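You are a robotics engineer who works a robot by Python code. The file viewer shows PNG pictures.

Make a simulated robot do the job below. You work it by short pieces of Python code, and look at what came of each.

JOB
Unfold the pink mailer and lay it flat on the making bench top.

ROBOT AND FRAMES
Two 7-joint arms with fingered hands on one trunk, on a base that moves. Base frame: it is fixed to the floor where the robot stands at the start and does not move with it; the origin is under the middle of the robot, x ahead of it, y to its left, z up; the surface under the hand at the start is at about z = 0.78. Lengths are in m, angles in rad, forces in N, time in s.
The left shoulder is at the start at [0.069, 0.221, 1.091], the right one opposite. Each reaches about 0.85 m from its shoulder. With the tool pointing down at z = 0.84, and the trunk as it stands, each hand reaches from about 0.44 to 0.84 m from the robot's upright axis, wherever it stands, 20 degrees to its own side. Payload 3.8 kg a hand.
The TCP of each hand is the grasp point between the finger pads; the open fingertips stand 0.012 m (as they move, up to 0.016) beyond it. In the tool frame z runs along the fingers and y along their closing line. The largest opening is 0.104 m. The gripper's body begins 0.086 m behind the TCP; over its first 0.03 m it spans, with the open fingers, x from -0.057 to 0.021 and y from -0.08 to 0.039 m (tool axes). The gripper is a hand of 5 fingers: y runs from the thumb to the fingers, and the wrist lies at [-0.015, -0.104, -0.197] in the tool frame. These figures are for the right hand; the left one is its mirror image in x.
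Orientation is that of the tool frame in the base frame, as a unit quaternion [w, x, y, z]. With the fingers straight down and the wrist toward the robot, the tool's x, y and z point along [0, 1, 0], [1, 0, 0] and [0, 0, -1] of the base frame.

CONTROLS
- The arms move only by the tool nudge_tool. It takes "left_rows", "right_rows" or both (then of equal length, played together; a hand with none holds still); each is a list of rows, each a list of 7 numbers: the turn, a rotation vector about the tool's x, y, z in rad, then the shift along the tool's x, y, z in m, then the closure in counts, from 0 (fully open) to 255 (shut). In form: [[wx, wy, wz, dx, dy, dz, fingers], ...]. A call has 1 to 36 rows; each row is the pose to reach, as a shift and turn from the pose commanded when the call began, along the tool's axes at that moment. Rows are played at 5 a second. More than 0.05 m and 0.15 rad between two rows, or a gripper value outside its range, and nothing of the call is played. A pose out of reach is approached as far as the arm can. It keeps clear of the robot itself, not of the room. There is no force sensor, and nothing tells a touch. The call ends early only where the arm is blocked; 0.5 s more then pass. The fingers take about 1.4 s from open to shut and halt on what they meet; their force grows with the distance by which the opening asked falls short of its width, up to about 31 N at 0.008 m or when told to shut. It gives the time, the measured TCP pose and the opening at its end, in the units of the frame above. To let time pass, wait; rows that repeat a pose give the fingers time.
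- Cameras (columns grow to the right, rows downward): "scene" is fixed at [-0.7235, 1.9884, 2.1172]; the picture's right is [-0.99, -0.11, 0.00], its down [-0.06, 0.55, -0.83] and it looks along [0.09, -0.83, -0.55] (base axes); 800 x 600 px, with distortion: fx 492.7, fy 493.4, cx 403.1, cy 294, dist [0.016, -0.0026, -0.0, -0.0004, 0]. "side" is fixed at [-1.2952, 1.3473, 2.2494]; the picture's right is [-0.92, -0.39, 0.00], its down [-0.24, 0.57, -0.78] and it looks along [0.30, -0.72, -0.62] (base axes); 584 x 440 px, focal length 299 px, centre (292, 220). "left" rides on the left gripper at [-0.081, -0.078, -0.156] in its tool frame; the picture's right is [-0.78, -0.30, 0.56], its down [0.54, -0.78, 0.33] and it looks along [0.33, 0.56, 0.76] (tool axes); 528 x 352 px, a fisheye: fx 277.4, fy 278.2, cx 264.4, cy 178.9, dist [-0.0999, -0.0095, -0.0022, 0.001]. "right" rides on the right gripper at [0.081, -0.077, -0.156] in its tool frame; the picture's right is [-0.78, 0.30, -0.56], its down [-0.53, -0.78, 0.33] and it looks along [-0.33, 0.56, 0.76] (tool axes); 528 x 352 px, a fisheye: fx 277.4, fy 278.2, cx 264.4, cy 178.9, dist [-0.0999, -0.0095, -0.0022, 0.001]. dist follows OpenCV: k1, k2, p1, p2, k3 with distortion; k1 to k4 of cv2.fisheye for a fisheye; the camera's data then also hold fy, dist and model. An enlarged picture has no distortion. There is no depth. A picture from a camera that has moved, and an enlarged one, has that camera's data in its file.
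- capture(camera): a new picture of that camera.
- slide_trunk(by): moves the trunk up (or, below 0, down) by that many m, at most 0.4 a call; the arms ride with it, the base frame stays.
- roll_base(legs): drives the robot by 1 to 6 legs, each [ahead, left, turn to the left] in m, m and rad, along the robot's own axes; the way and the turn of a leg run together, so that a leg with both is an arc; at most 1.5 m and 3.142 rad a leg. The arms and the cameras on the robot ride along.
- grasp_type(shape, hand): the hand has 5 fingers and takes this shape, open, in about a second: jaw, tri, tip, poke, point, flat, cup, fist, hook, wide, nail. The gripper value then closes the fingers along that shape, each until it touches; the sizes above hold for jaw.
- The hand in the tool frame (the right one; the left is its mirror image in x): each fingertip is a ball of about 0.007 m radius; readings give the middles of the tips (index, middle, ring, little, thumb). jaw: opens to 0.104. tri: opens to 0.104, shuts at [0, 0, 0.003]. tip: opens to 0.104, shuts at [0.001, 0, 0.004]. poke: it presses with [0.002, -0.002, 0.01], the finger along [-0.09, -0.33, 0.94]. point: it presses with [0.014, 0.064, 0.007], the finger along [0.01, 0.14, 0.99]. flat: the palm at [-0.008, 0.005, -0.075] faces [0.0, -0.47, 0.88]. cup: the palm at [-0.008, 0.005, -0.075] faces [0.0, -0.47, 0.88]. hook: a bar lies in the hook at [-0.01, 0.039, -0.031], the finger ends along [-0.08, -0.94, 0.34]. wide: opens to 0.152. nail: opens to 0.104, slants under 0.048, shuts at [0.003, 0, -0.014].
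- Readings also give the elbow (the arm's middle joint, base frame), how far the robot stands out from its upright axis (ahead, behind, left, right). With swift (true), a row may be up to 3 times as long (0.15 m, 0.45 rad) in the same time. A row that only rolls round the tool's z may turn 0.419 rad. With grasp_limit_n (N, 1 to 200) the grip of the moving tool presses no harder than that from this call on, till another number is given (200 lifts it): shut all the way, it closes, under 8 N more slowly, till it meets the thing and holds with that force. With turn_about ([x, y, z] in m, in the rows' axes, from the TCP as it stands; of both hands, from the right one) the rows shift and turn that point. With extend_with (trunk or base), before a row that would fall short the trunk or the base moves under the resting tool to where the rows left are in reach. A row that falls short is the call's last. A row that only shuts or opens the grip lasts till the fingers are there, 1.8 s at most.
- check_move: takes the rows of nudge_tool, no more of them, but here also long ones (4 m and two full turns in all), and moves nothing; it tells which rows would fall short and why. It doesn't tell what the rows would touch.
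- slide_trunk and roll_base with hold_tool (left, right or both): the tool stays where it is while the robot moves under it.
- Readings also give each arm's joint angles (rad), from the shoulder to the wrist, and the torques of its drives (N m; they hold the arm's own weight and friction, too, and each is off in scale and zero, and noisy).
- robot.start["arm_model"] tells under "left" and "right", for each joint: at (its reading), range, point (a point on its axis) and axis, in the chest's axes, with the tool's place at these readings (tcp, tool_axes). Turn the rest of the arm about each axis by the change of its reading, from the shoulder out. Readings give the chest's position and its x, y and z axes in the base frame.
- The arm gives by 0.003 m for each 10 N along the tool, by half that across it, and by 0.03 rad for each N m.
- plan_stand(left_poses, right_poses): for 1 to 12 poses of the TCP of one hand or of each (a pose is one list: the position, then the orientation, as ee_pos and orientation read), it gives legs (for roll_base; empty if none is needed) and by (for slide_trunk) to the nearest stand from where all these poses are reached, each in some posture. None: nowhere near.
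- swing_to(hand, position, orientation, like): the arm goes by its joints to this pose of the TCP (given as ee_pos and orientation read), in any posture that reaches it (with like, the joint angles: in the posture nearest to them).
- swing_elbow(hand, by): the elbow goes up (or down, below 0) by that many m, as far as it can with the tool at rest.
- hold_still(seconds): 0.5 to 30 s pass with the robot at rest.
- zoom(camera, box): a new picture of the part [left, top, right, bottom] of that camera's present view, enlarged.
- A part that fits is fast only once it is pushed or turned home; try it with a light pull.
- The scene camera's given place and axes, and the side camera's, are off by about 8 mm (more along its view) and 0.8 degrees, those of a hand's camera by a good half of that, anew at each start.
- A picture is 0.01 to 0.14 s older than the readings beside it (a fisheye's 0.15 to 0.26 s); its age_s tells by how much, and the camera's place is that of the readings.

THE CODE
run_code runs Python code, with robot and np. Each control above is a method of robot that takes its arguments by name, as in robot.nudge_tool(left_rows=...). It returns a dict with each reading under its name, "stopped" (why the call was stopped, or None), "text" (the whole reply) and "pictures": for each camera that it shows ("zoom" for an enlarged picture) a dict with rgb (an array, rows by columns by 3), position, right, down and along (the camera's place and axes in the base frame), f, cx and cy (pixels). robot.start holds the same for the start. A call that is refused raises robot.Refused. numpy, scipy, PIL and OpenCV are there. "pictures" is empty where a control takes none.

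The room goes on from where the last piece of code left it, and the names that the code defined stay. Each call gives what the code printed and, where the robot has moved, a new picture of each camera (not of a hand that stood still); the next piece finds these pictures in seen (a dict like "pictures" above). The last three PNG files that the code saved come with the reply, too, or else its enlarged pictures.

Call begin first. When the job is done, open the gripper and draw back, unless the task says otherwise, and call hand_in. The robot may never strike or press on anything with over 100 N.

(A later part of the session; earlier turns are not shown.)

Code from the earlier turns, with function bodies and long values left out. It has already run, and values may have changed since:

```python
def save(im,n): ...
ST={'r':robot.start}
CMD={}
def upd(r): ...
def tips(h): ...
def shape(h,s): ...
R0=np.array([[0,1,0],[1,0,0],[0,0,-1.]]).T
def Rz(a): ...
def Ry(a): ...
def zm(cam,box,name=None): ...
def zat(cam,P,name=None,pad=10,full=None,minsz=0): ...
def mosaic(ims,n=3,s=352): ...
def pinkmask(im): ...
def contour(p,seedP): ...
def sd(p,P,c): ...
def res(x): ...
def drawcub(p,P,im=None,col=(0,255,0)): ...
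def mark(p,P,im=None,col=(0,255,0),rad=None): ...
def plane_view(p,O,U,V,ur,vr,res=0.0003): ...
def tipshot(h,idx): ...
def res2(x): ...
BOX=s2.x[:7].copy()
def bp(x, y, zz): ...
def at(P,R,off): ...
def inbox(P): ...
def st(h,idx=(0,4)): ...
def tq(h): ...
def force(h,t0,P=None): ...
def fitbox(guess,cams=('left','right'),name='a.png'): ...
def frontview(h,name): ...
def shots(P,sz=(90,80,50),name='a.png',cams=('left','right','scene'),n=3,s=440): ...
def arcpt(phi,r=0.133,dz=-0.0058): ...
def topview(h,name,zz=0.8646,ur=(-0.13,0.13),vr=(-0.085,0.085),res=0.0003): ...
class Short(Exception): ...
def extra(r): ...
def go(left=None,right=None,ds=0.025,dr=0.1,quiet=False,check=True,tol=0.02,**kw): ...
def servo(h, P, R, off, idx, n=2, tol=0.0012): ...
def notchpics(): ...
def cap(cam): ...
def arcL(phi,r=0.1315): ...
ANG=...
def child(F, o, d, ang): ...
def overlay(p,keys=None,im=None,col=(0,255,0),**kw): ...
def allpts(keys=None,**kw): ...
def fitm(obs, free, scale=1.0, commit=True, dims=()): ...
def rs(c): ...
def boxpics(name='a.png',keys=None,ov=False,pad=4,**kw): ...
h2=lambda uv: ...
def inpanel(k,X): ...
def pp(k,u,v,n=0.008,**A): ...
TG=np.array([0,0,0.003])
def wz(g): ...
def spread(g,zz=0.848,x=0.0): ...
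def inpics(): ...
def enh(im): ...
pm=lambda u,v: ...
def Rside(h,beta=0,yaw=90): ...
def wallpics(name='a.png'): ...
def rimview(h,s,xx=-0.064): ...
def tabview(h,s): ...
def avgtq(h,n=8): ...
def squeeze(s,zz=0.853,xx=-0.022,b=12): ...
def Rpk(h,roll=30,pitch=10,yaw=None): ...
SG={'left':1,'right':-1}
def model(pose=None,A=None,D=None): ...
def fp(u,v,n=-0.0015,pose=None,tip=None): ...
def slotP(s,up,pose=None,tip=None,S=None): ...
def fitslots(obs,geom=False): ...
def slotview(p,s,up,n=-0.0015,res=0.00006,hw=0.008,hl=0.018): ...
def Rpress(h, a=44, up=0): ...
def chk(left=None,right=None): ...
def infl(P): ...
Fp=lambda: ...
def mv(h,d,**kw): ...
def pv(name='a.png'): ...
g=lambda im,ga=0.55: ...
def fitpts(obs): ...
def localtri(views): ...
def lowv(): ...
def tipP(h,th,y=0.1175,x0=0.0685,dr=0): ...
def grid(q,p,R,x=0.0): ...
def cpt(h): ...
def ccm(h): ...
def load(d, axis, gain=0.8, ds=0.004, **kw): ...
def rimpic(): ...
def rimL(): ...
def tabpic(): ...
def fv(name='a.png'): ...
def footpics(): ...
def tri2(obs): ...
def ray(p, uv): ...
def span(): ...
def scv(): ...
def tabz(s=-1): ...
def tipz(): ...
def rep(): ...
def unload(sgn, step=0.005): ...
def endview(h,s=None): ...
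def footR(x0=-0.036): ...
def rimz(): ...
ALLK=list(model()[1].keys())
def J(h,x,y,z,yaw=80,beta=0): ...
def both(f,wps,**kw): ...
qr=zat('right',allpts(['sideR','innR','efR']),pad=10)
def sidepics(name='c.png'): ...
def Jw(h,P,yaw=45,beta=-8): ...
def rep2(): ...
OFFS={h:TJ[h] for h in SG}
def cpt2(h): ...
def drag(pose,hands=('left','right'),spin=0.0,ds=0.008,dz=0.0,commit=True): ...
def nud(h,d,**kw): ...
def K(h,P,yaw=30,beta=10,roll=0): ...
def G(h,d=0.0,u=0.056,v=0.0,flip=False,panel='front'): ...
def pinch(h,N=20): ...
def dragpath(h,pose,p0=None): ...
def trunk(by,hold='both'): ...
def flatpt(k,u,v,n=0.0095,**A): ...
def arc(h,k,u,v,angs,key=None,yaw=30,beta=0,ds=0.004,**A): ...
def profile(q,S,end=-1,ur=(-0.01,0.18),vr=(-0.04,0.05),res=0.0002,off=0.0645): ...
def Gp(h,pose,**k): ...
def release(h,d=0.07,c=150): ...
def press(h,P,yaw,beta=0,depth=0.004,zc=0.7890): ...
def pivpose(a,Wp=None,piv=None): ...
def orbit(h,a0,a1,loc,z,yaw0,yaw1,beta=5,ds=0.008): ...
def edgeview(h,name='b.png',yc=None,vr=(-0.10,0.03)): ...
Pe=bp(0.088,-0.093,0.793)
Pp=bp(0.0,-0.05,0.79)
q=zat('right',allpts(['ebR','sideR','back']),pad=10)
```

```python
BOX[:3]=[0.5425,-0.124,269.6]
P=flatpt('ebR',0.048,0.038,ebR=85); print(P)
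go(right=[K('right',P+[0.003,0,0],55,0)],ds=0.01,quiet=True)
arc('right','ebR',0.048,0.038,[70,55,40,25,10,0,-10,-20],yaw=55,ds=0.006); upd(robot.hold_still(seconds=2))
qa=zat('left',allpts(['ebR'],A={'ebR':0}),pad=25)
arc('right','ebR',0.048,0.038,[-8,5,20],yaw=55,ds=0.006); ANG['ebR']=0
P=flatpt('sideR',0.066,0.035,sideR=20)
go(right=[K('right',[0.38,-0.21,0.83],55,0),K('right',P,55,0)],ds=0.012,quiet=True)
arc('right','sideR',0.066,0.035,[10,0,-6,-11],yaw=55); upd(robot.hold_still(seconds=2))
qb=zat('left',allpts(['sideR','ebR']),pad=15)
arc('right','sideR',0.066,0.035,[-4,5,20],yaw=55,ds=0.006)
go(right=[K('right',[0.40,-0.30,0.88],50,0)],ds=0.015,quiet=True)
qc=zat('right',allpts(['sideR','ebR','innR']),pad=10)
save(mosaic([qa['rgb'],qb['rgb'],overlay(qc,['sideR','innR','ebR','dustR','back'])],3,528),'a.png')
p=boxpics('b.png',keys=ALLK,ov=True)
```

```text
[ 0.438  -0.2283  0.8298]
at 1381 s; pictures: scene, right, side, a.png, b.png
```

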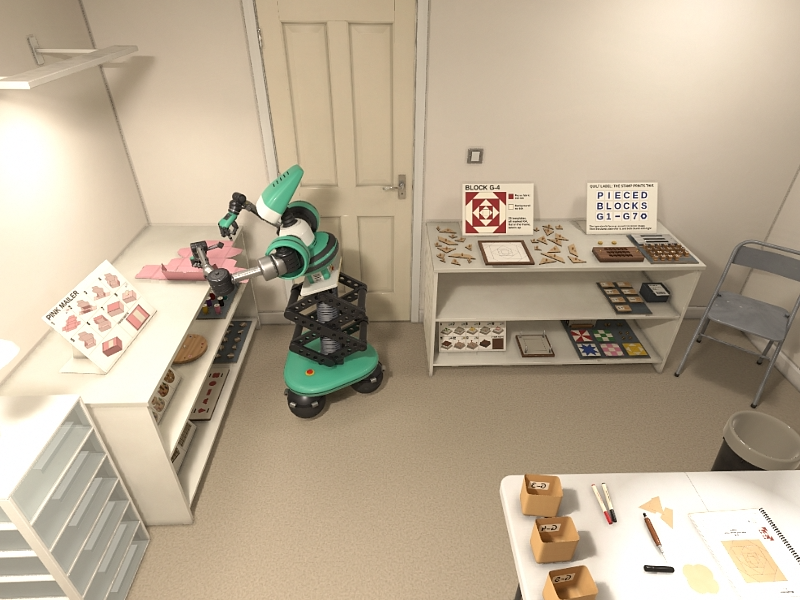

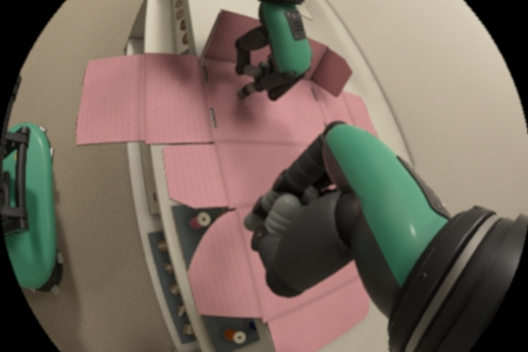

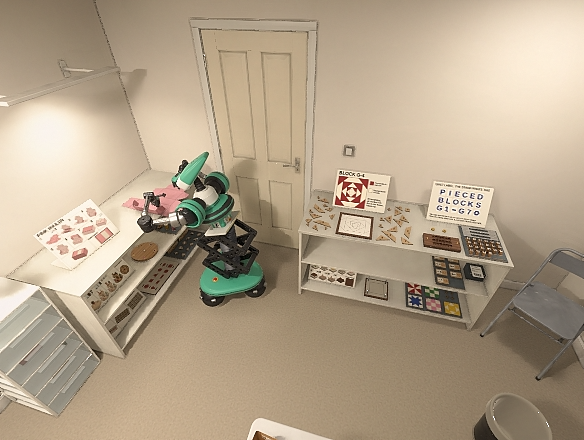

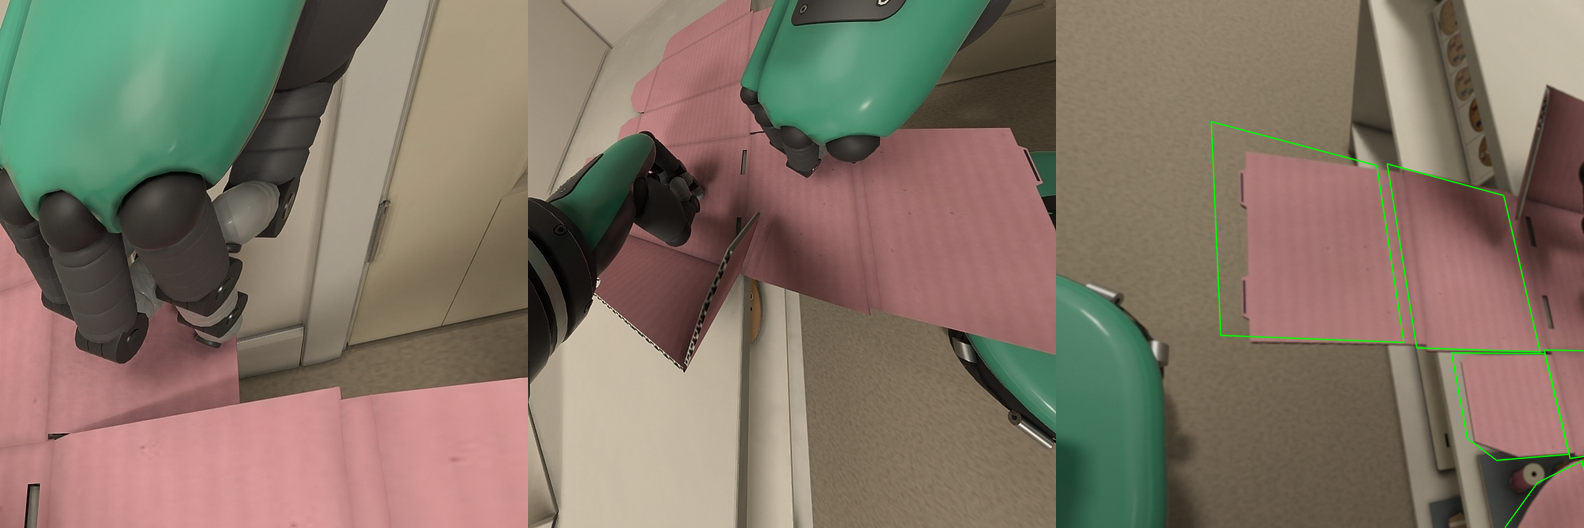

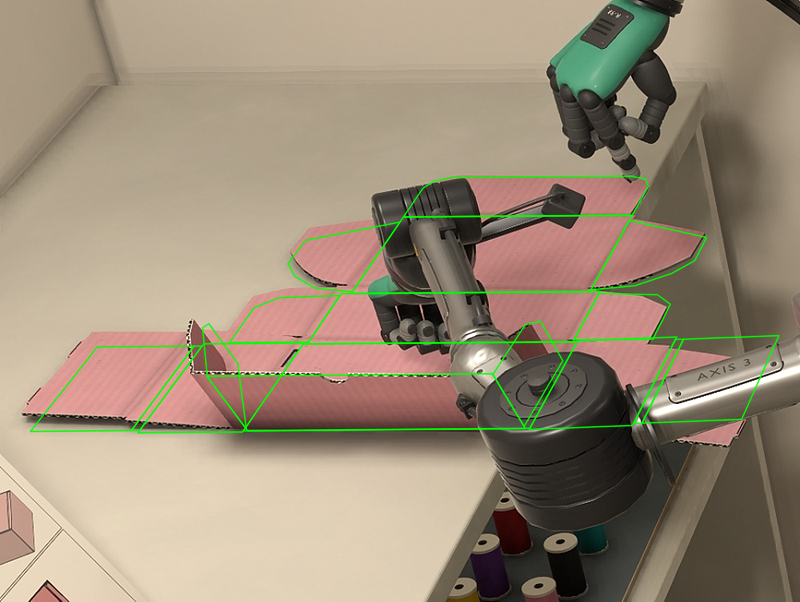

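```python
ANG.update(sideR=-3,rimR=-3,innR=-4,sideL=4,innL=-2)
go(left=[(CMD['left'][0]+[0,0,0.04],None),K('left',[0.49,-0.07,0.93],60,0),([0.52,0.01,0.96],Rz(-80)@Ry(-15)@R0)],right=[K('right',[0.42,-0.36,0.92],50,0)],ds=0.02)
shape('left','jaw'); shape('left','tri')
go(left=[G('left',0.075,0.054)+(120,)],ds=0.02); print(ST['r']['left_elbow'])
p=boxpics('b.png',keys=ALLK,ov=True)
ql=zat('left',allpts(['front','floor']),pad=10); save(overlay(ql),'a.png')
```

```text
left p [0.5197 0.0104 0.9591] err [-0.3  0.4 -0.9] [-0.2 -0.2 -0.2] w 0.0
right p [ 0.4169 -0.3638  0.9244] err [ 0.   0.5 -0.6] [-0.1  0.2  0.1] w 0.0002
left p [0.5434 0.0002 0.9011] err [-0.  -0.4  1.1] [-0.3 -0.1  0.2] w 0.054
[0.215, 0.3189, 0.9494]
at 1389 s; pictures: scene, right, left, side, b.png, a.png
```

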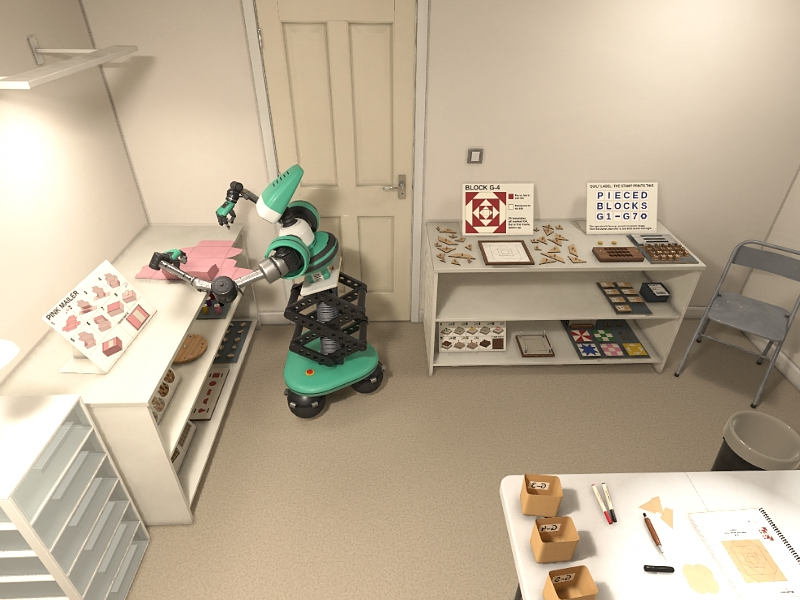

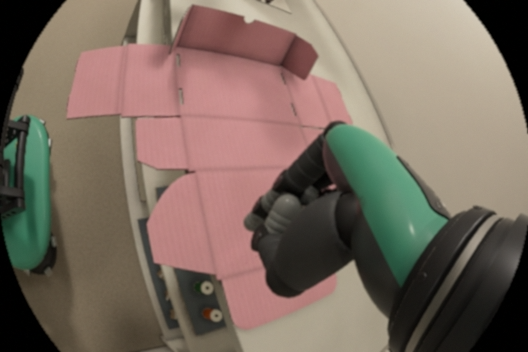

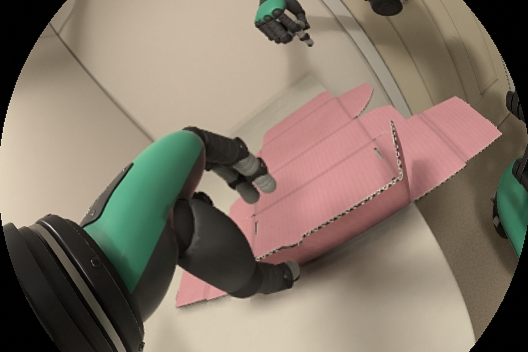

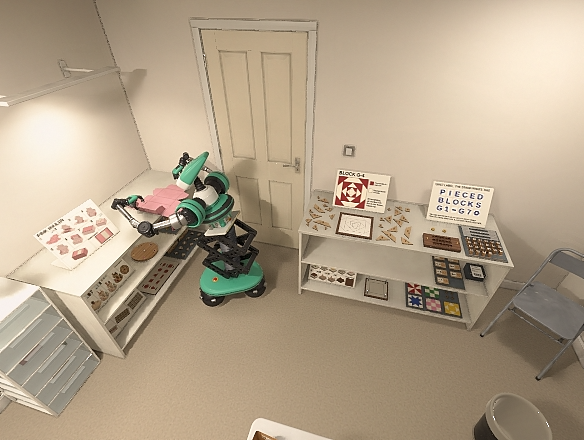

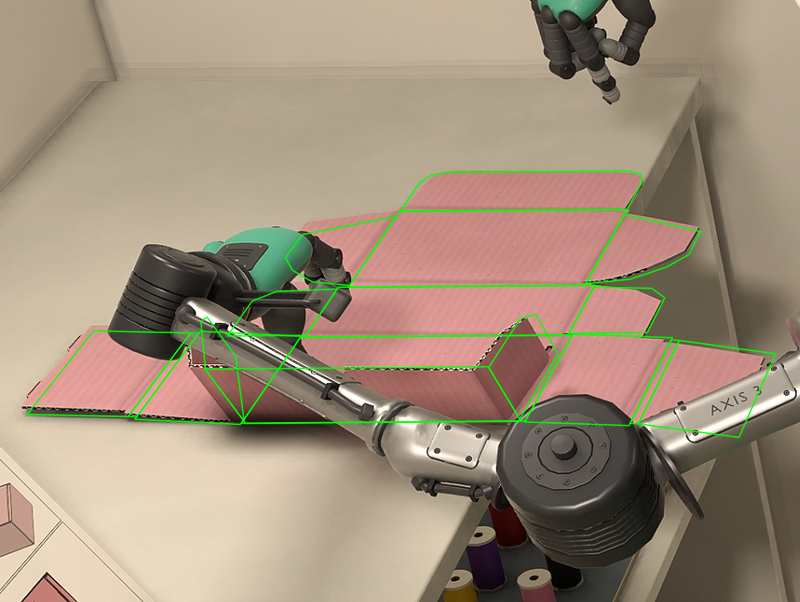

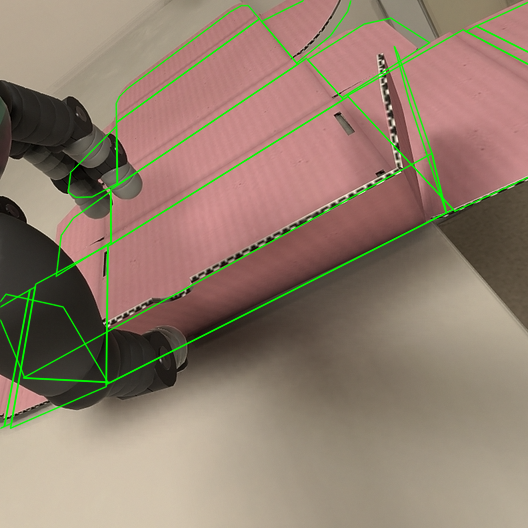

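```python
BOX[:3]=[0.547,-0.1245,270.0]
go(left=[G('left',0.04,0.054)+(120,),G('left',0.0,0.054)+(120,)],ds=0.012)
pinch('left'); OFFS['left']=TG; print(ST['r']['left_elbow'])
drag([0.56,-0.15,315],hands=('left',),spin=1.0,ds=0.008); print(ST['r']['left_elbow'])
p=boxpics('b.png',keys=ALLK,ov=True)
chk(left=dragpath('left',[0.50,-0.17,364]))
```

```text
left p [ 0.5489 -0.0344  0.8332] err [ 1.9 -1.8  0.7] [-0.3 -0.1 -0.2] w 0.0542
left width 0.005 [[-0.0095, 0.005, 0.0039], [0.0091, 0.0076, 0.0011], [0.0248, -0.0073, -0.0623], [0.0361, -0.0082, -0.0664], [0.0009, -0.0064, 0.0007]]
[0.2212, 0.3041, 0.9228]
[0.1689, 0.3622, 0.924]
every row is in reach
at 1398 s; pictures: scene, left, side, b.png
```

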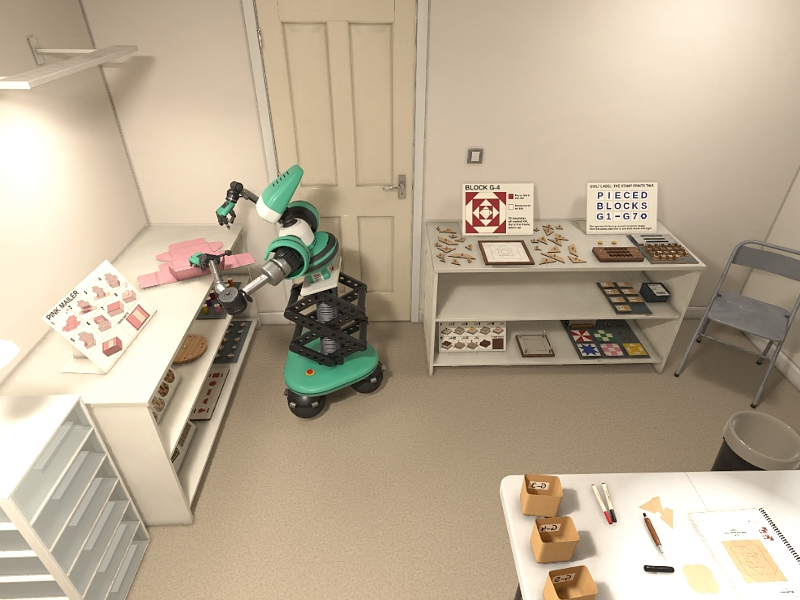

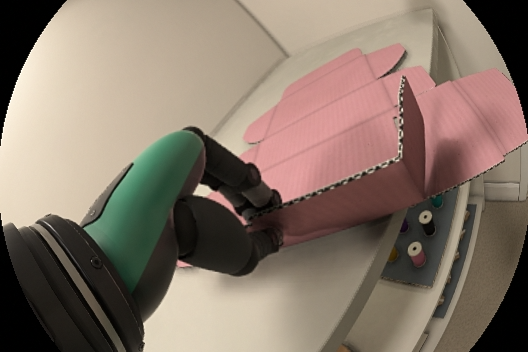

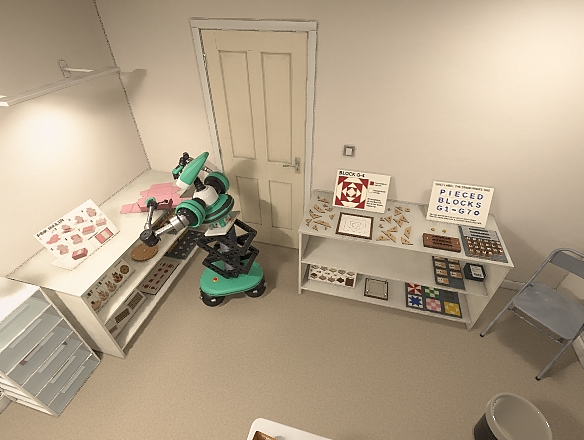

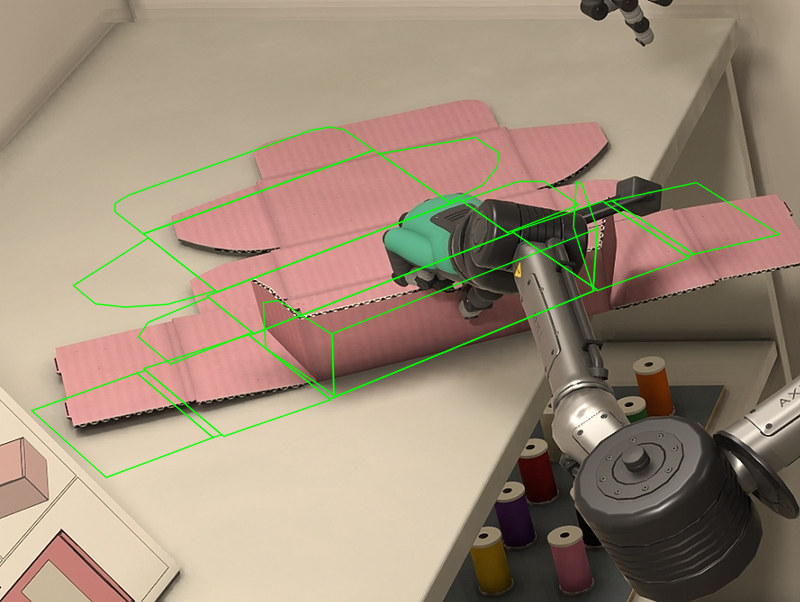

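```python
obs=[(p,'front',1,(299,316)),(p,'floor',3,(316,381)),(p,'floor',0,(610,308)),(p,'sideL',2,(196,404)),(p,'innL',2,(77,425)),(p,'innL',1,(56,347)),(p,'lid',1,(505,127)),(p,'lid',2,(258,180)),(p,'sideR',1,(718,281)),(p,'innR',2,(784,195))]
fitm(obs,['pose','front','sideR','sideL'])
save(overlay(p),'b.png')
# pivot that takes the blank to the front station
tgt=np.array([0.502,-0.17]); A=(Rz(BOX[2])-Rz(360))[:2,:2]; piv=np.linalg.solve(A,tgt-BOX[:2]); print(piv,bp(*piv,0.79))
print(ST['r']['left_fingertips'])
```

```text
pose [  0.5441  -0.161  297.8124] {'front': np.float64(67.6), 'sideR': np.float64(0.7), 'sideL': np.float64(4.4)} {} res [2.3 1.7 2.  3.  3.  0.6 1.2 4.1 2.9 6.5]
[ 0.0285 -0.0304] [ 0.5305 -0.2004  0.79  ]
[[-0.0092, 0.0027, 0.0035], [0.0092, 0.0082, 0.0028], [0.0248, -0.0037, -0.0665], [0.0373, -0.0045, -0.0707], [0.001, -0.0071, 0.0019]]
at 1398 s; pictures: b.png
```

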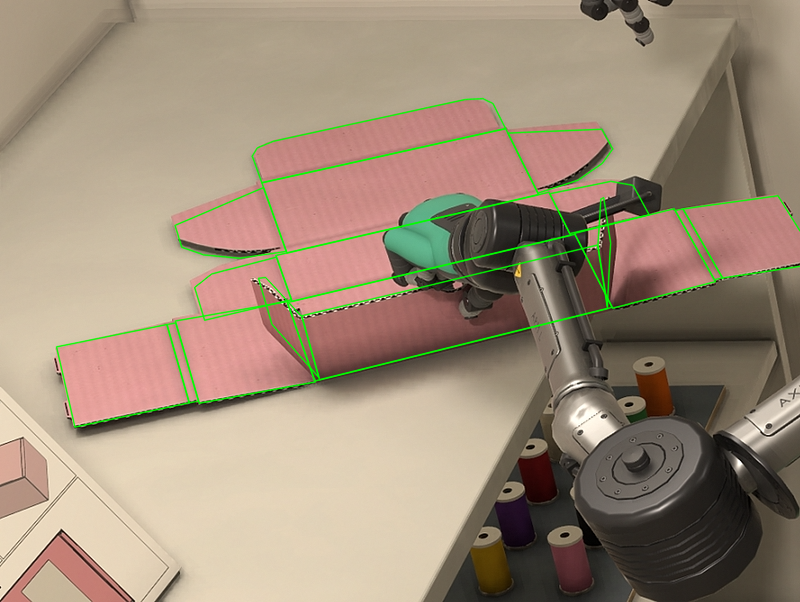

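```python
PIV=np.array([0.05,-0.025]); Pp=bp(*PIV,0.79)
go(right=[K('right',[0.53,-0.30,0.90],70,0),K('right',Pp+[0,0,0.05],72,0),K('right',Pp+[0,0,0.012],72,0)],ds=0.015)
T0={h:tq(h) for h in SG}; press('right',Pp,72,depth=0.003)
Wp=tips('right')[0][:2].copy(); PIV=(Rz(-BOX[2])@np.r_[Wp-BOX[:2],0])[:2]
def orbitp(h,a1,yaw_gain,ds=0.006):
    a0=BOX[2]; c=cpt2(h); W=[]
    for a in np.linspace(a0,a1,int(abs(a1-a0)/3)+2)[1:]:
        W.append(at(np.r_[Wp,0]+Rz(a-a0)@(c-np.r_[Wp,0]),Rz(yaw_gain*(a-a0))@CMD[h][1],OFFS[h]))
    go(**{h:W},ds=ds,quiet=True); BOX[:3]=pivpose(a1,Wp,PIV)
orbitp('left',330,0.5)
p=boxpics('a.png',keys=ALLK,ov=True)
orbitp('left',360,0.97); print(BOX[:3])
p=boxpics('b.png',keys=ALLK,ov=True)
```

```text
right p [ 0.5429 -0.2228  0.806 ] err [-1.2 -0.7 -1. ] [-0.1  0.2 -0.2] w 0.0002
right press tip [ 0.5403 -0.2209  0.7919] err [-0.2  0.4  1.2] F [-0.5  0.7  3.4]
[  0.4891  -0.1895 360.    ]
at 1414 s; pictures: scene, right, left, side, a.png, b.png
```

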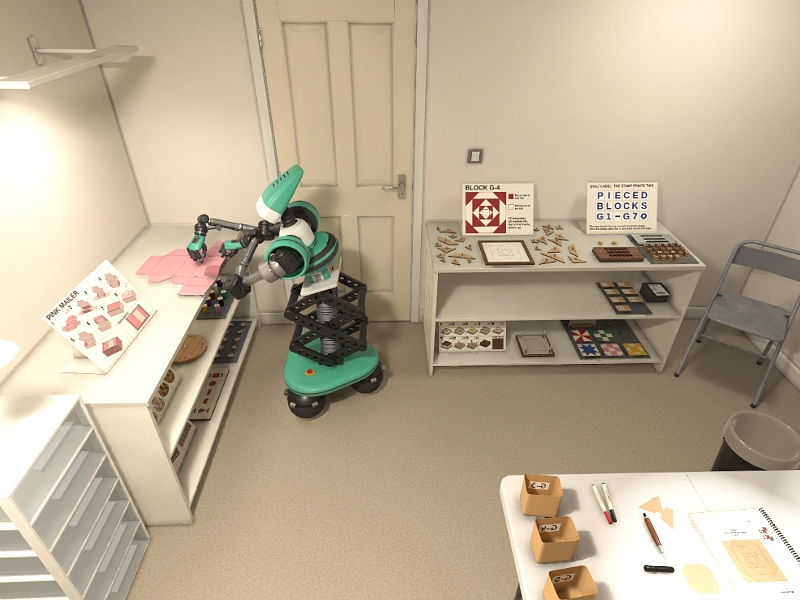

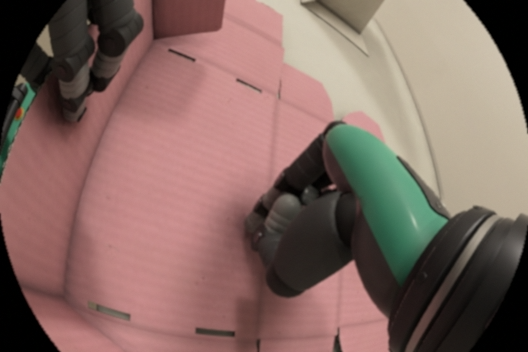

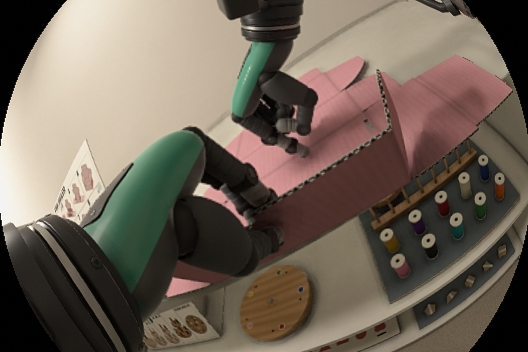

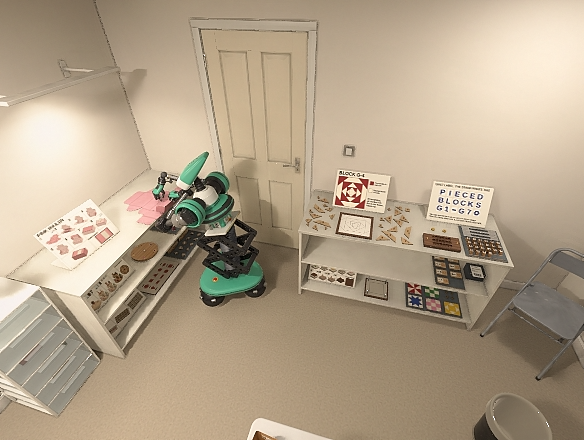

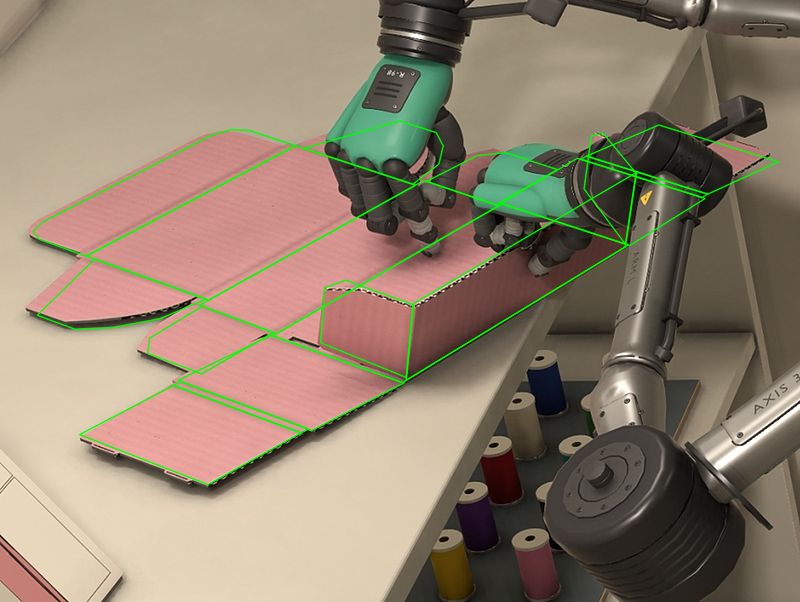

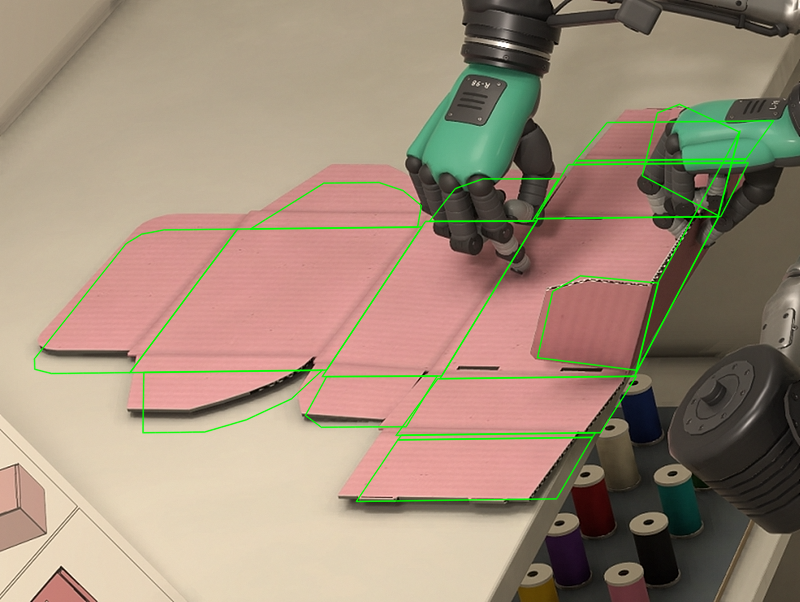

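```python
obs=[(p,'front',1,(655,282)),(p,'floor',3,(633,372)),(p,'sideL',1,(381,428)),(p,'innL',1,(339,497)),(p,'innL',2,(537,500)),(p,'lid',2,(131,352)),(p,'lid',1,(248,212)),(p,'back',2,(313,358)),(p,'innR',2,(624,110))]
ANG.update(sideR=2,rimR=-1,innR=-1)
fitm(obs,['pose','front','back'])
release('left',0.06)
go(left=[([0.39,-0.08,0.93],Rz(-35)@R0,0)],ds=0.02)
shape('left','jaw'); shape('left','poke')
p=boxpics('b.png',keys=ALLK,ov=True)
ql=zat('left',allpts(['front','floor','efL','efR']),pad=10); save(overlay(ql),'a.png')
```

```text
pose [  0.4896  -0.1934 357.3917] {'front': np.float64(65.1), 'back': np.float64(2.1)} {} res [1.6 7.8 4.6 1.8 2.5 1.  2.  9.5 5.1]
left p [ 0.3902 -0.0813  0.9309] err [ 0.2 -1.3  0.9] [-0.1 -0.  -0.2] w 0.0962
at 1423 s; pictures: scene, left, side, b.png, a.png
```

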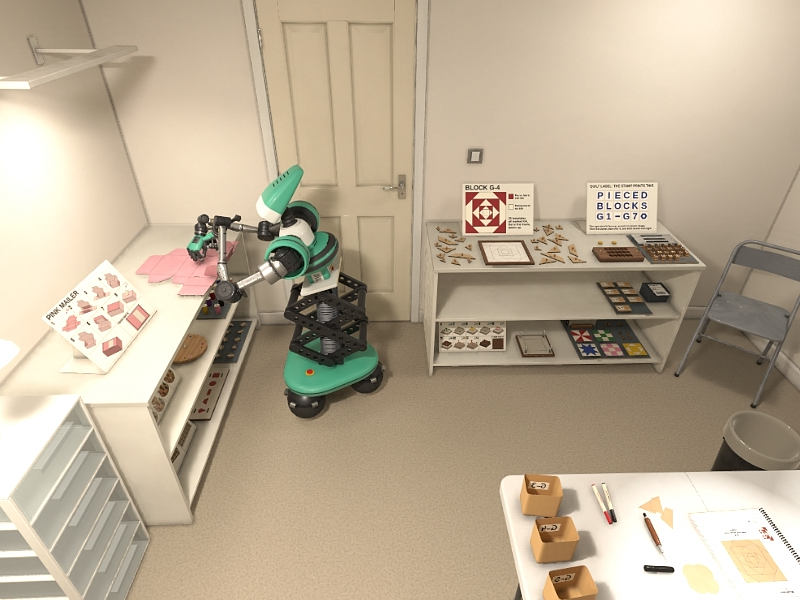

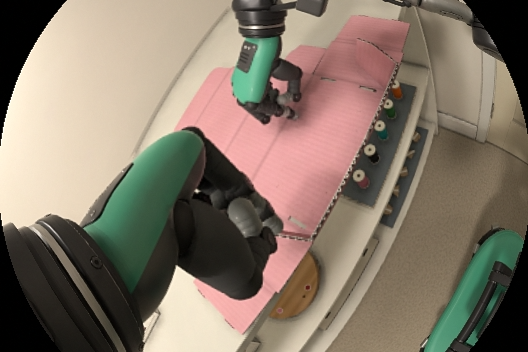

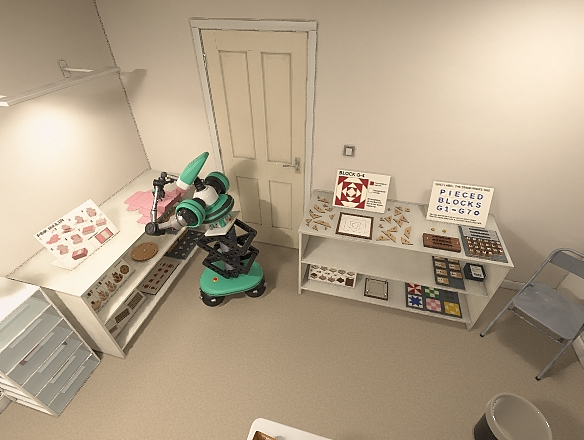

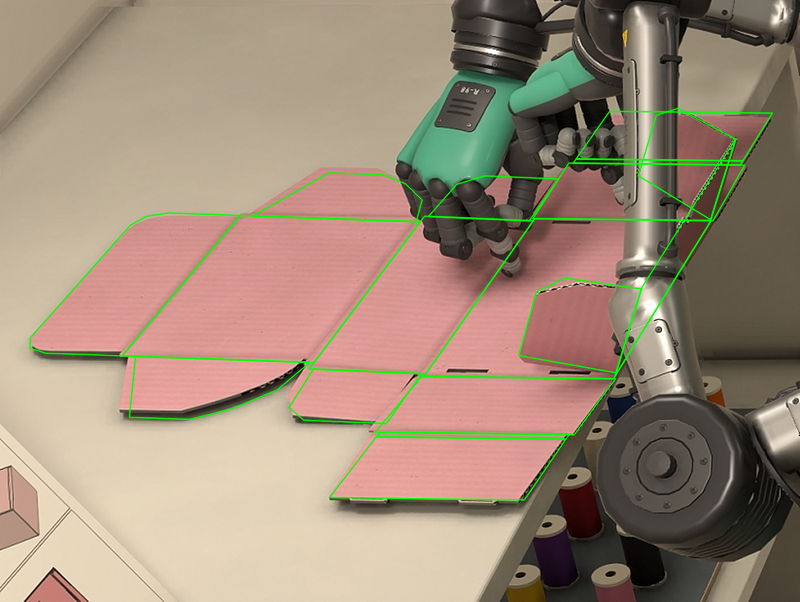

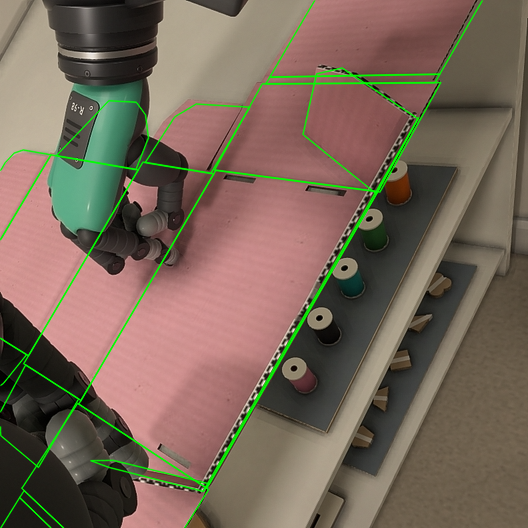

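```python
P=flatpt('front',0.062,-0.02,front=80); print(P)
go(left=[K('left',P+[0.003,0,0.06],45,0),K('left',P+[0.002,0,0],45,0)],ds=0.012,quiet=True)
arc('left','front',0.062,-0.02,[65,52,40,25,10,0,-9,-17],yaw=45,ds=0.006); upd(robot.hold_still(seconds=2))
qa=zm('scene',[170,230,250,300])
arc('left','front',0.062,-0.02,[-8,5,20],yaw=45,ds=0.006)
go(left=[K('left',[0.37,-0.15,0.90],40,0),K('left',[0.36,-0.02,0.92],25,0)],ds=0.015,quiet=True)
ANG['front']=0
ql=zat('left',allpts(['front','floor','efL','efR']),pad=10); save(overlay(ql),'a.png')
p=boxpics('b.png',keys=ALLK,ov=True)
```

```text
[ 0.4222 -0.1703  0.8439]
at 1439 s; pictures: scene, left, side, a.png, b.png
```

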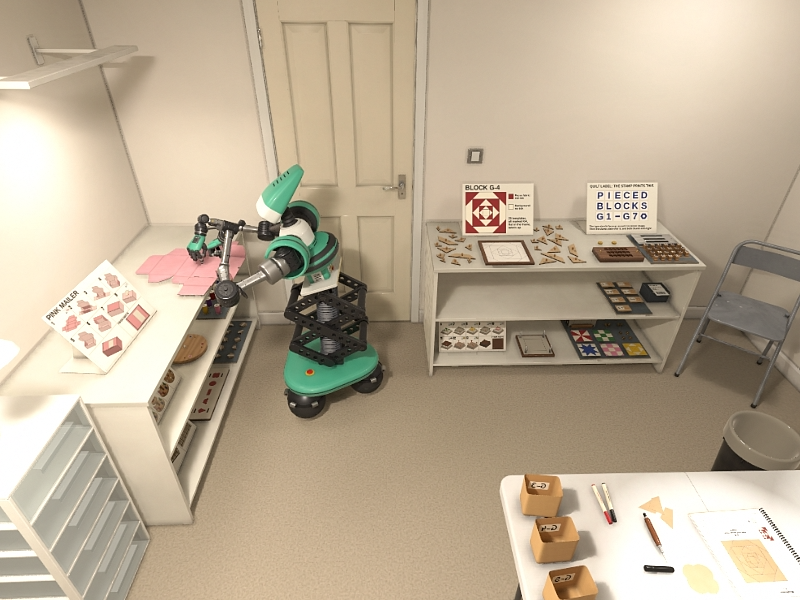

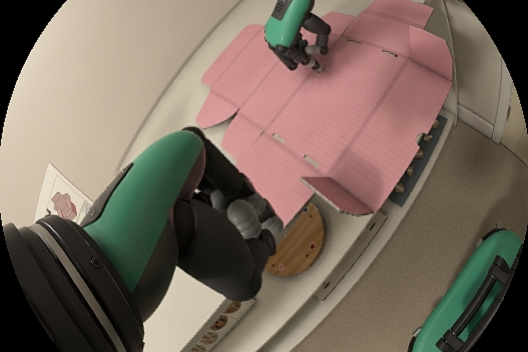

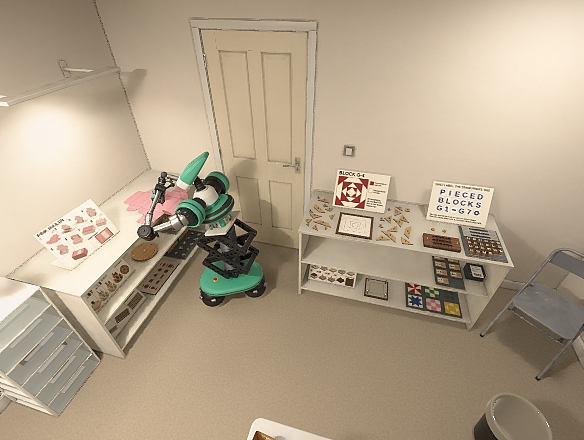

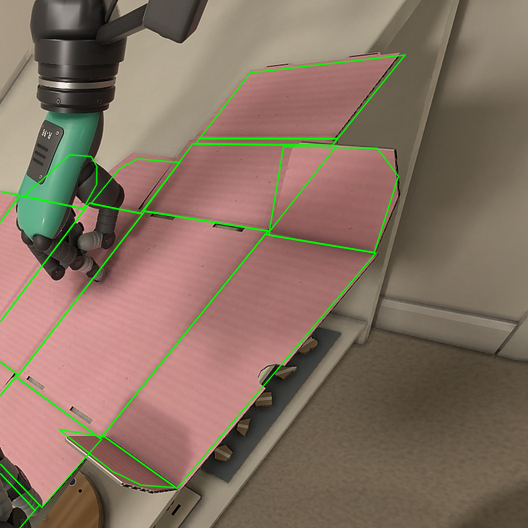

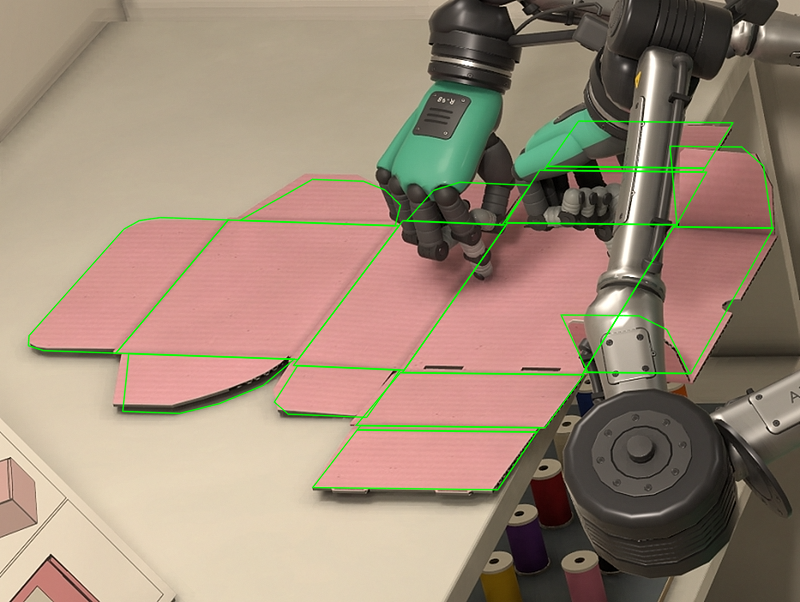

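```python
ANG['front']=-2.5
P=flatpt('efL',0.048,0.04,efL=86); print(P)
go(left=[K('left',P+[0,-0.004,0.07],20,0),K('left',P+[0,-0.003,0],20,0)],ds=0.012,quiet=True)
arc('left','efL',0.048,0.04,[70,55,40,25,10,0,-11,-22],yaw=20,ds=0.006); upd(robot.hold_still(seconds=2))
qa=zat('right',allpts(['efL'],A={'efL':0}),pad=20) if 0 else zm('scene',[180,250,240,305])
arc('left','efL',0.048,0.04,[-8,5,20],yaw=20,ds=0.006); ANG['efL']=0
go(left=[K('left',[0.36,0.0,0.86],20,0),K('left',[0.36,0.06,0.90],20,0)],ds=0.015,quiet=True)
ql=zat('left',allpts(['front','efL']),pad=10); save(overlay(ql),'a.png')
p=boxpics('b.png',keys=ALLK,ov=True)
```

```text
[ 0.3853 -0.0857  0.828 ]
at 1453 s; pictures: scene, left, side, a.png, b.png
```

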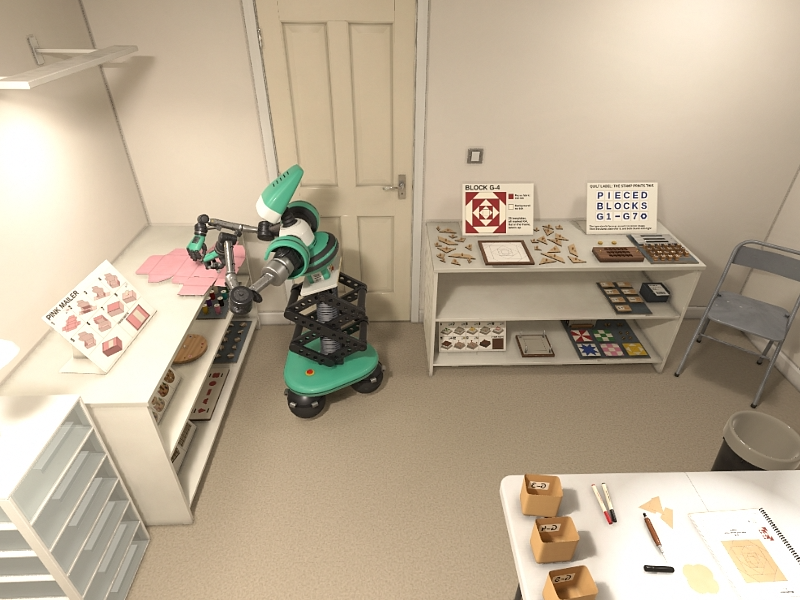

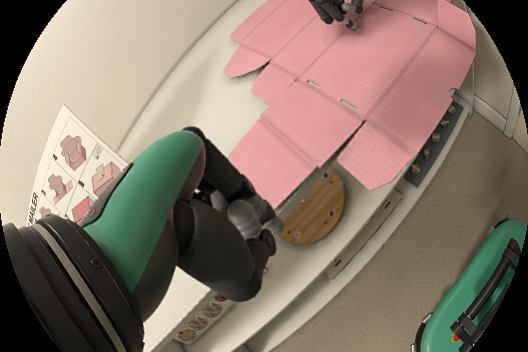

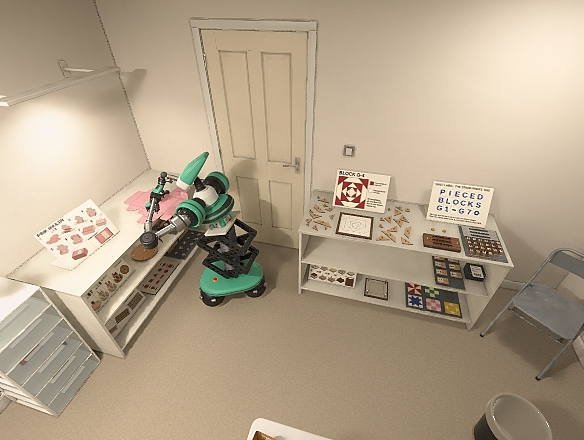

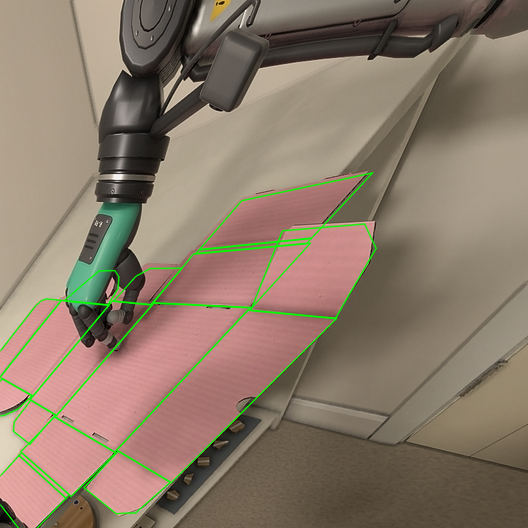

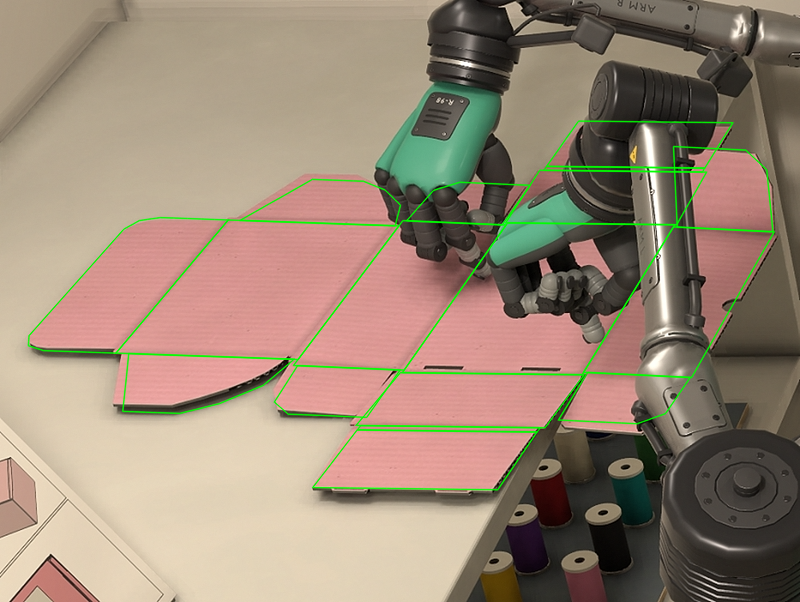

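```python
Pp=bp(0.0,0.07,0.79)
go(left=[K('left',Pp+[0,0,0.07],55,0),K('left',Pp+[0,0,0.013],55,0)],ds=0.015)
T0={h:tq(h) for h in SG}; press('left',Pp,55,depth=0.003)
P=flatpt('efR',0.048,-0.04,efR=86); print(P)
go(right=[(CMD['right'][0]+[0,0,0.05],None),K('right',[0.47,-0.27,0.90],50,0),K('right',P+[0,0.004,0.07],25,0),K('right',P+[0,0.004,0],25,0)],ds=0.015)
arc('right','efR',0.048,-0.04,[70,55,40,25,10,0,-11,-22],yaw=25,ds=0.006); upd(robot.hold_still(seconds=2))
arc('right','efR',0.048,-0.04,[-8,5,20],yaw=25,ds=0.006); ANG['efR']=0
go(right=[K('right',[0.36,-0.38,0.86],25,0),K('right',[0.36,-0.40,0.92],25,0)],ds=0.015,quiet=True)
qr=zat('right',allpts(['front','efR','sideR']),pad=10); save(overlay(qr),'a.png')
p=boxpics('b.png',keys=ALLK,ov=True); print(ST['r']['stands out'])
```

```text
left p [ 0.4903 -0.1186  0.807 ] err [ 0.2  0.3 -1. ] [-0.1 -0.1  0.1] w 0.0001
left press tip [ 0.4881 -0.1186  0.7898] err [0.5 0.8 0.7] F [0.3 0.2 1.9]
[ 0.376  -0.2912  0.828 ]
Traceback (most recent call last):
  File "code227", line 5, in <module>
    go(right=[(CMD['right'][0]+[0,0,0.05],None),K('right',[0.47,-0.27,0.90],50,0),K('right',P+[0,0.004,0.07],25,0),K('right',P+[0,0.004,0],25,0)],ds=0.015)
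    ~~^^^^^^^^^^^^^^^^^^^^^^^^^^^^^^^^^^^^^^^^^^^^^^^^^^^^^^^^^^^^^^^^^^^^^^^^^^^^^^^^^^^^^^^^^^^^^^^^^^^^^^^^^^^^^^^^^^^^^^^^^^^^^^^^^^^^^^^^^^^^^^^^^^^^^
  File "code31", line 10, in go
    if 'fall short' in t: raise Short(t[:500])
                          ^^^^^^^^^^^^^^^^^^^^
Short: right hand would fall short: row 15, 16, 17, 18, 19, 20, 21, 22, 23, 24 (row 15: joint 6, 7 at its end (1 is at the shoulder); short by 0.006 m and 0.017 rad; another posture of the arm reaches the last pose; with extend_with the robot looks for a place from which the rows are in reach)
right fingertips at the last pose, as now bent (base frame): [[0.404, -0.236, 0.831], [0.408, -0.248, 0.88], [0.414, -0.263, 0.888], [0.419, -0.274, 0.895], [0.401, -0.234, 0.874]]
at 1459 s; pictures: scene, left, side
```

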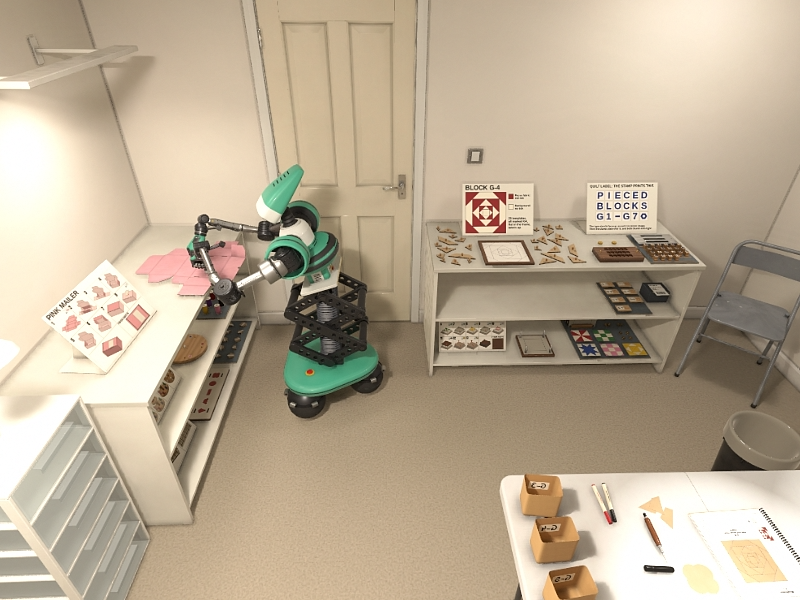

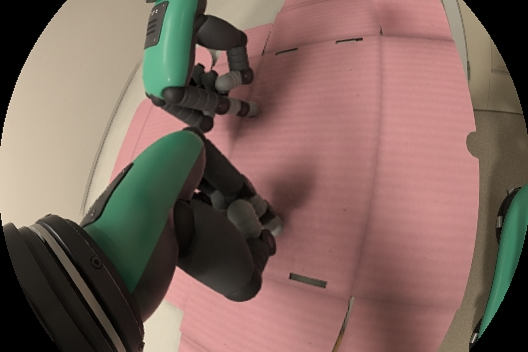

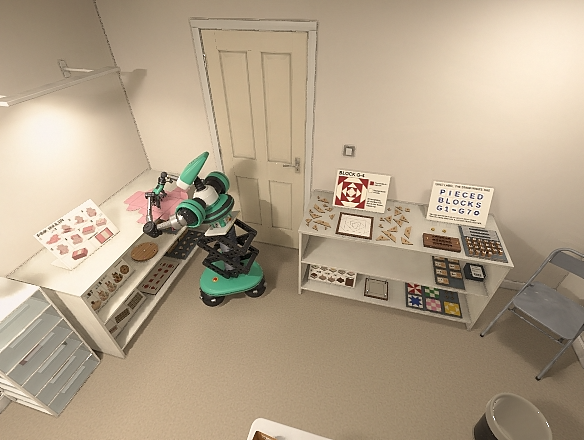

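```python
print(ST['r']['right_joint angles'],ST['r']['right_elbow'])
for yaw,b in ((45,0),(60,0),(45,10),(60,10)):
    print(yaw,b); chk(right=[(CMD['right'][0]+[0,0,0.05],None),K('right',[0.47,-0.27,0.89],60,0),K('right',P+[0,0.004,0.055],yaw,b),K('right',P+[0,0.004,0],yaw,b)]+[K('right',flatpt('efR',0.048,-0.04,efR=a),yaw,b) for a in (40,0,-22)])
```

```text
[1.237, 0.499, -0.541, 1.365, -1.855, 1.55, 2.377] [0.2899, -0.3851, 0.8739]
45 0
every row is in reach
60 0
every row is in reach
45 10
every row is in reach
60 10
every row is in reach
at 1459 s; pictures: scene, side
```

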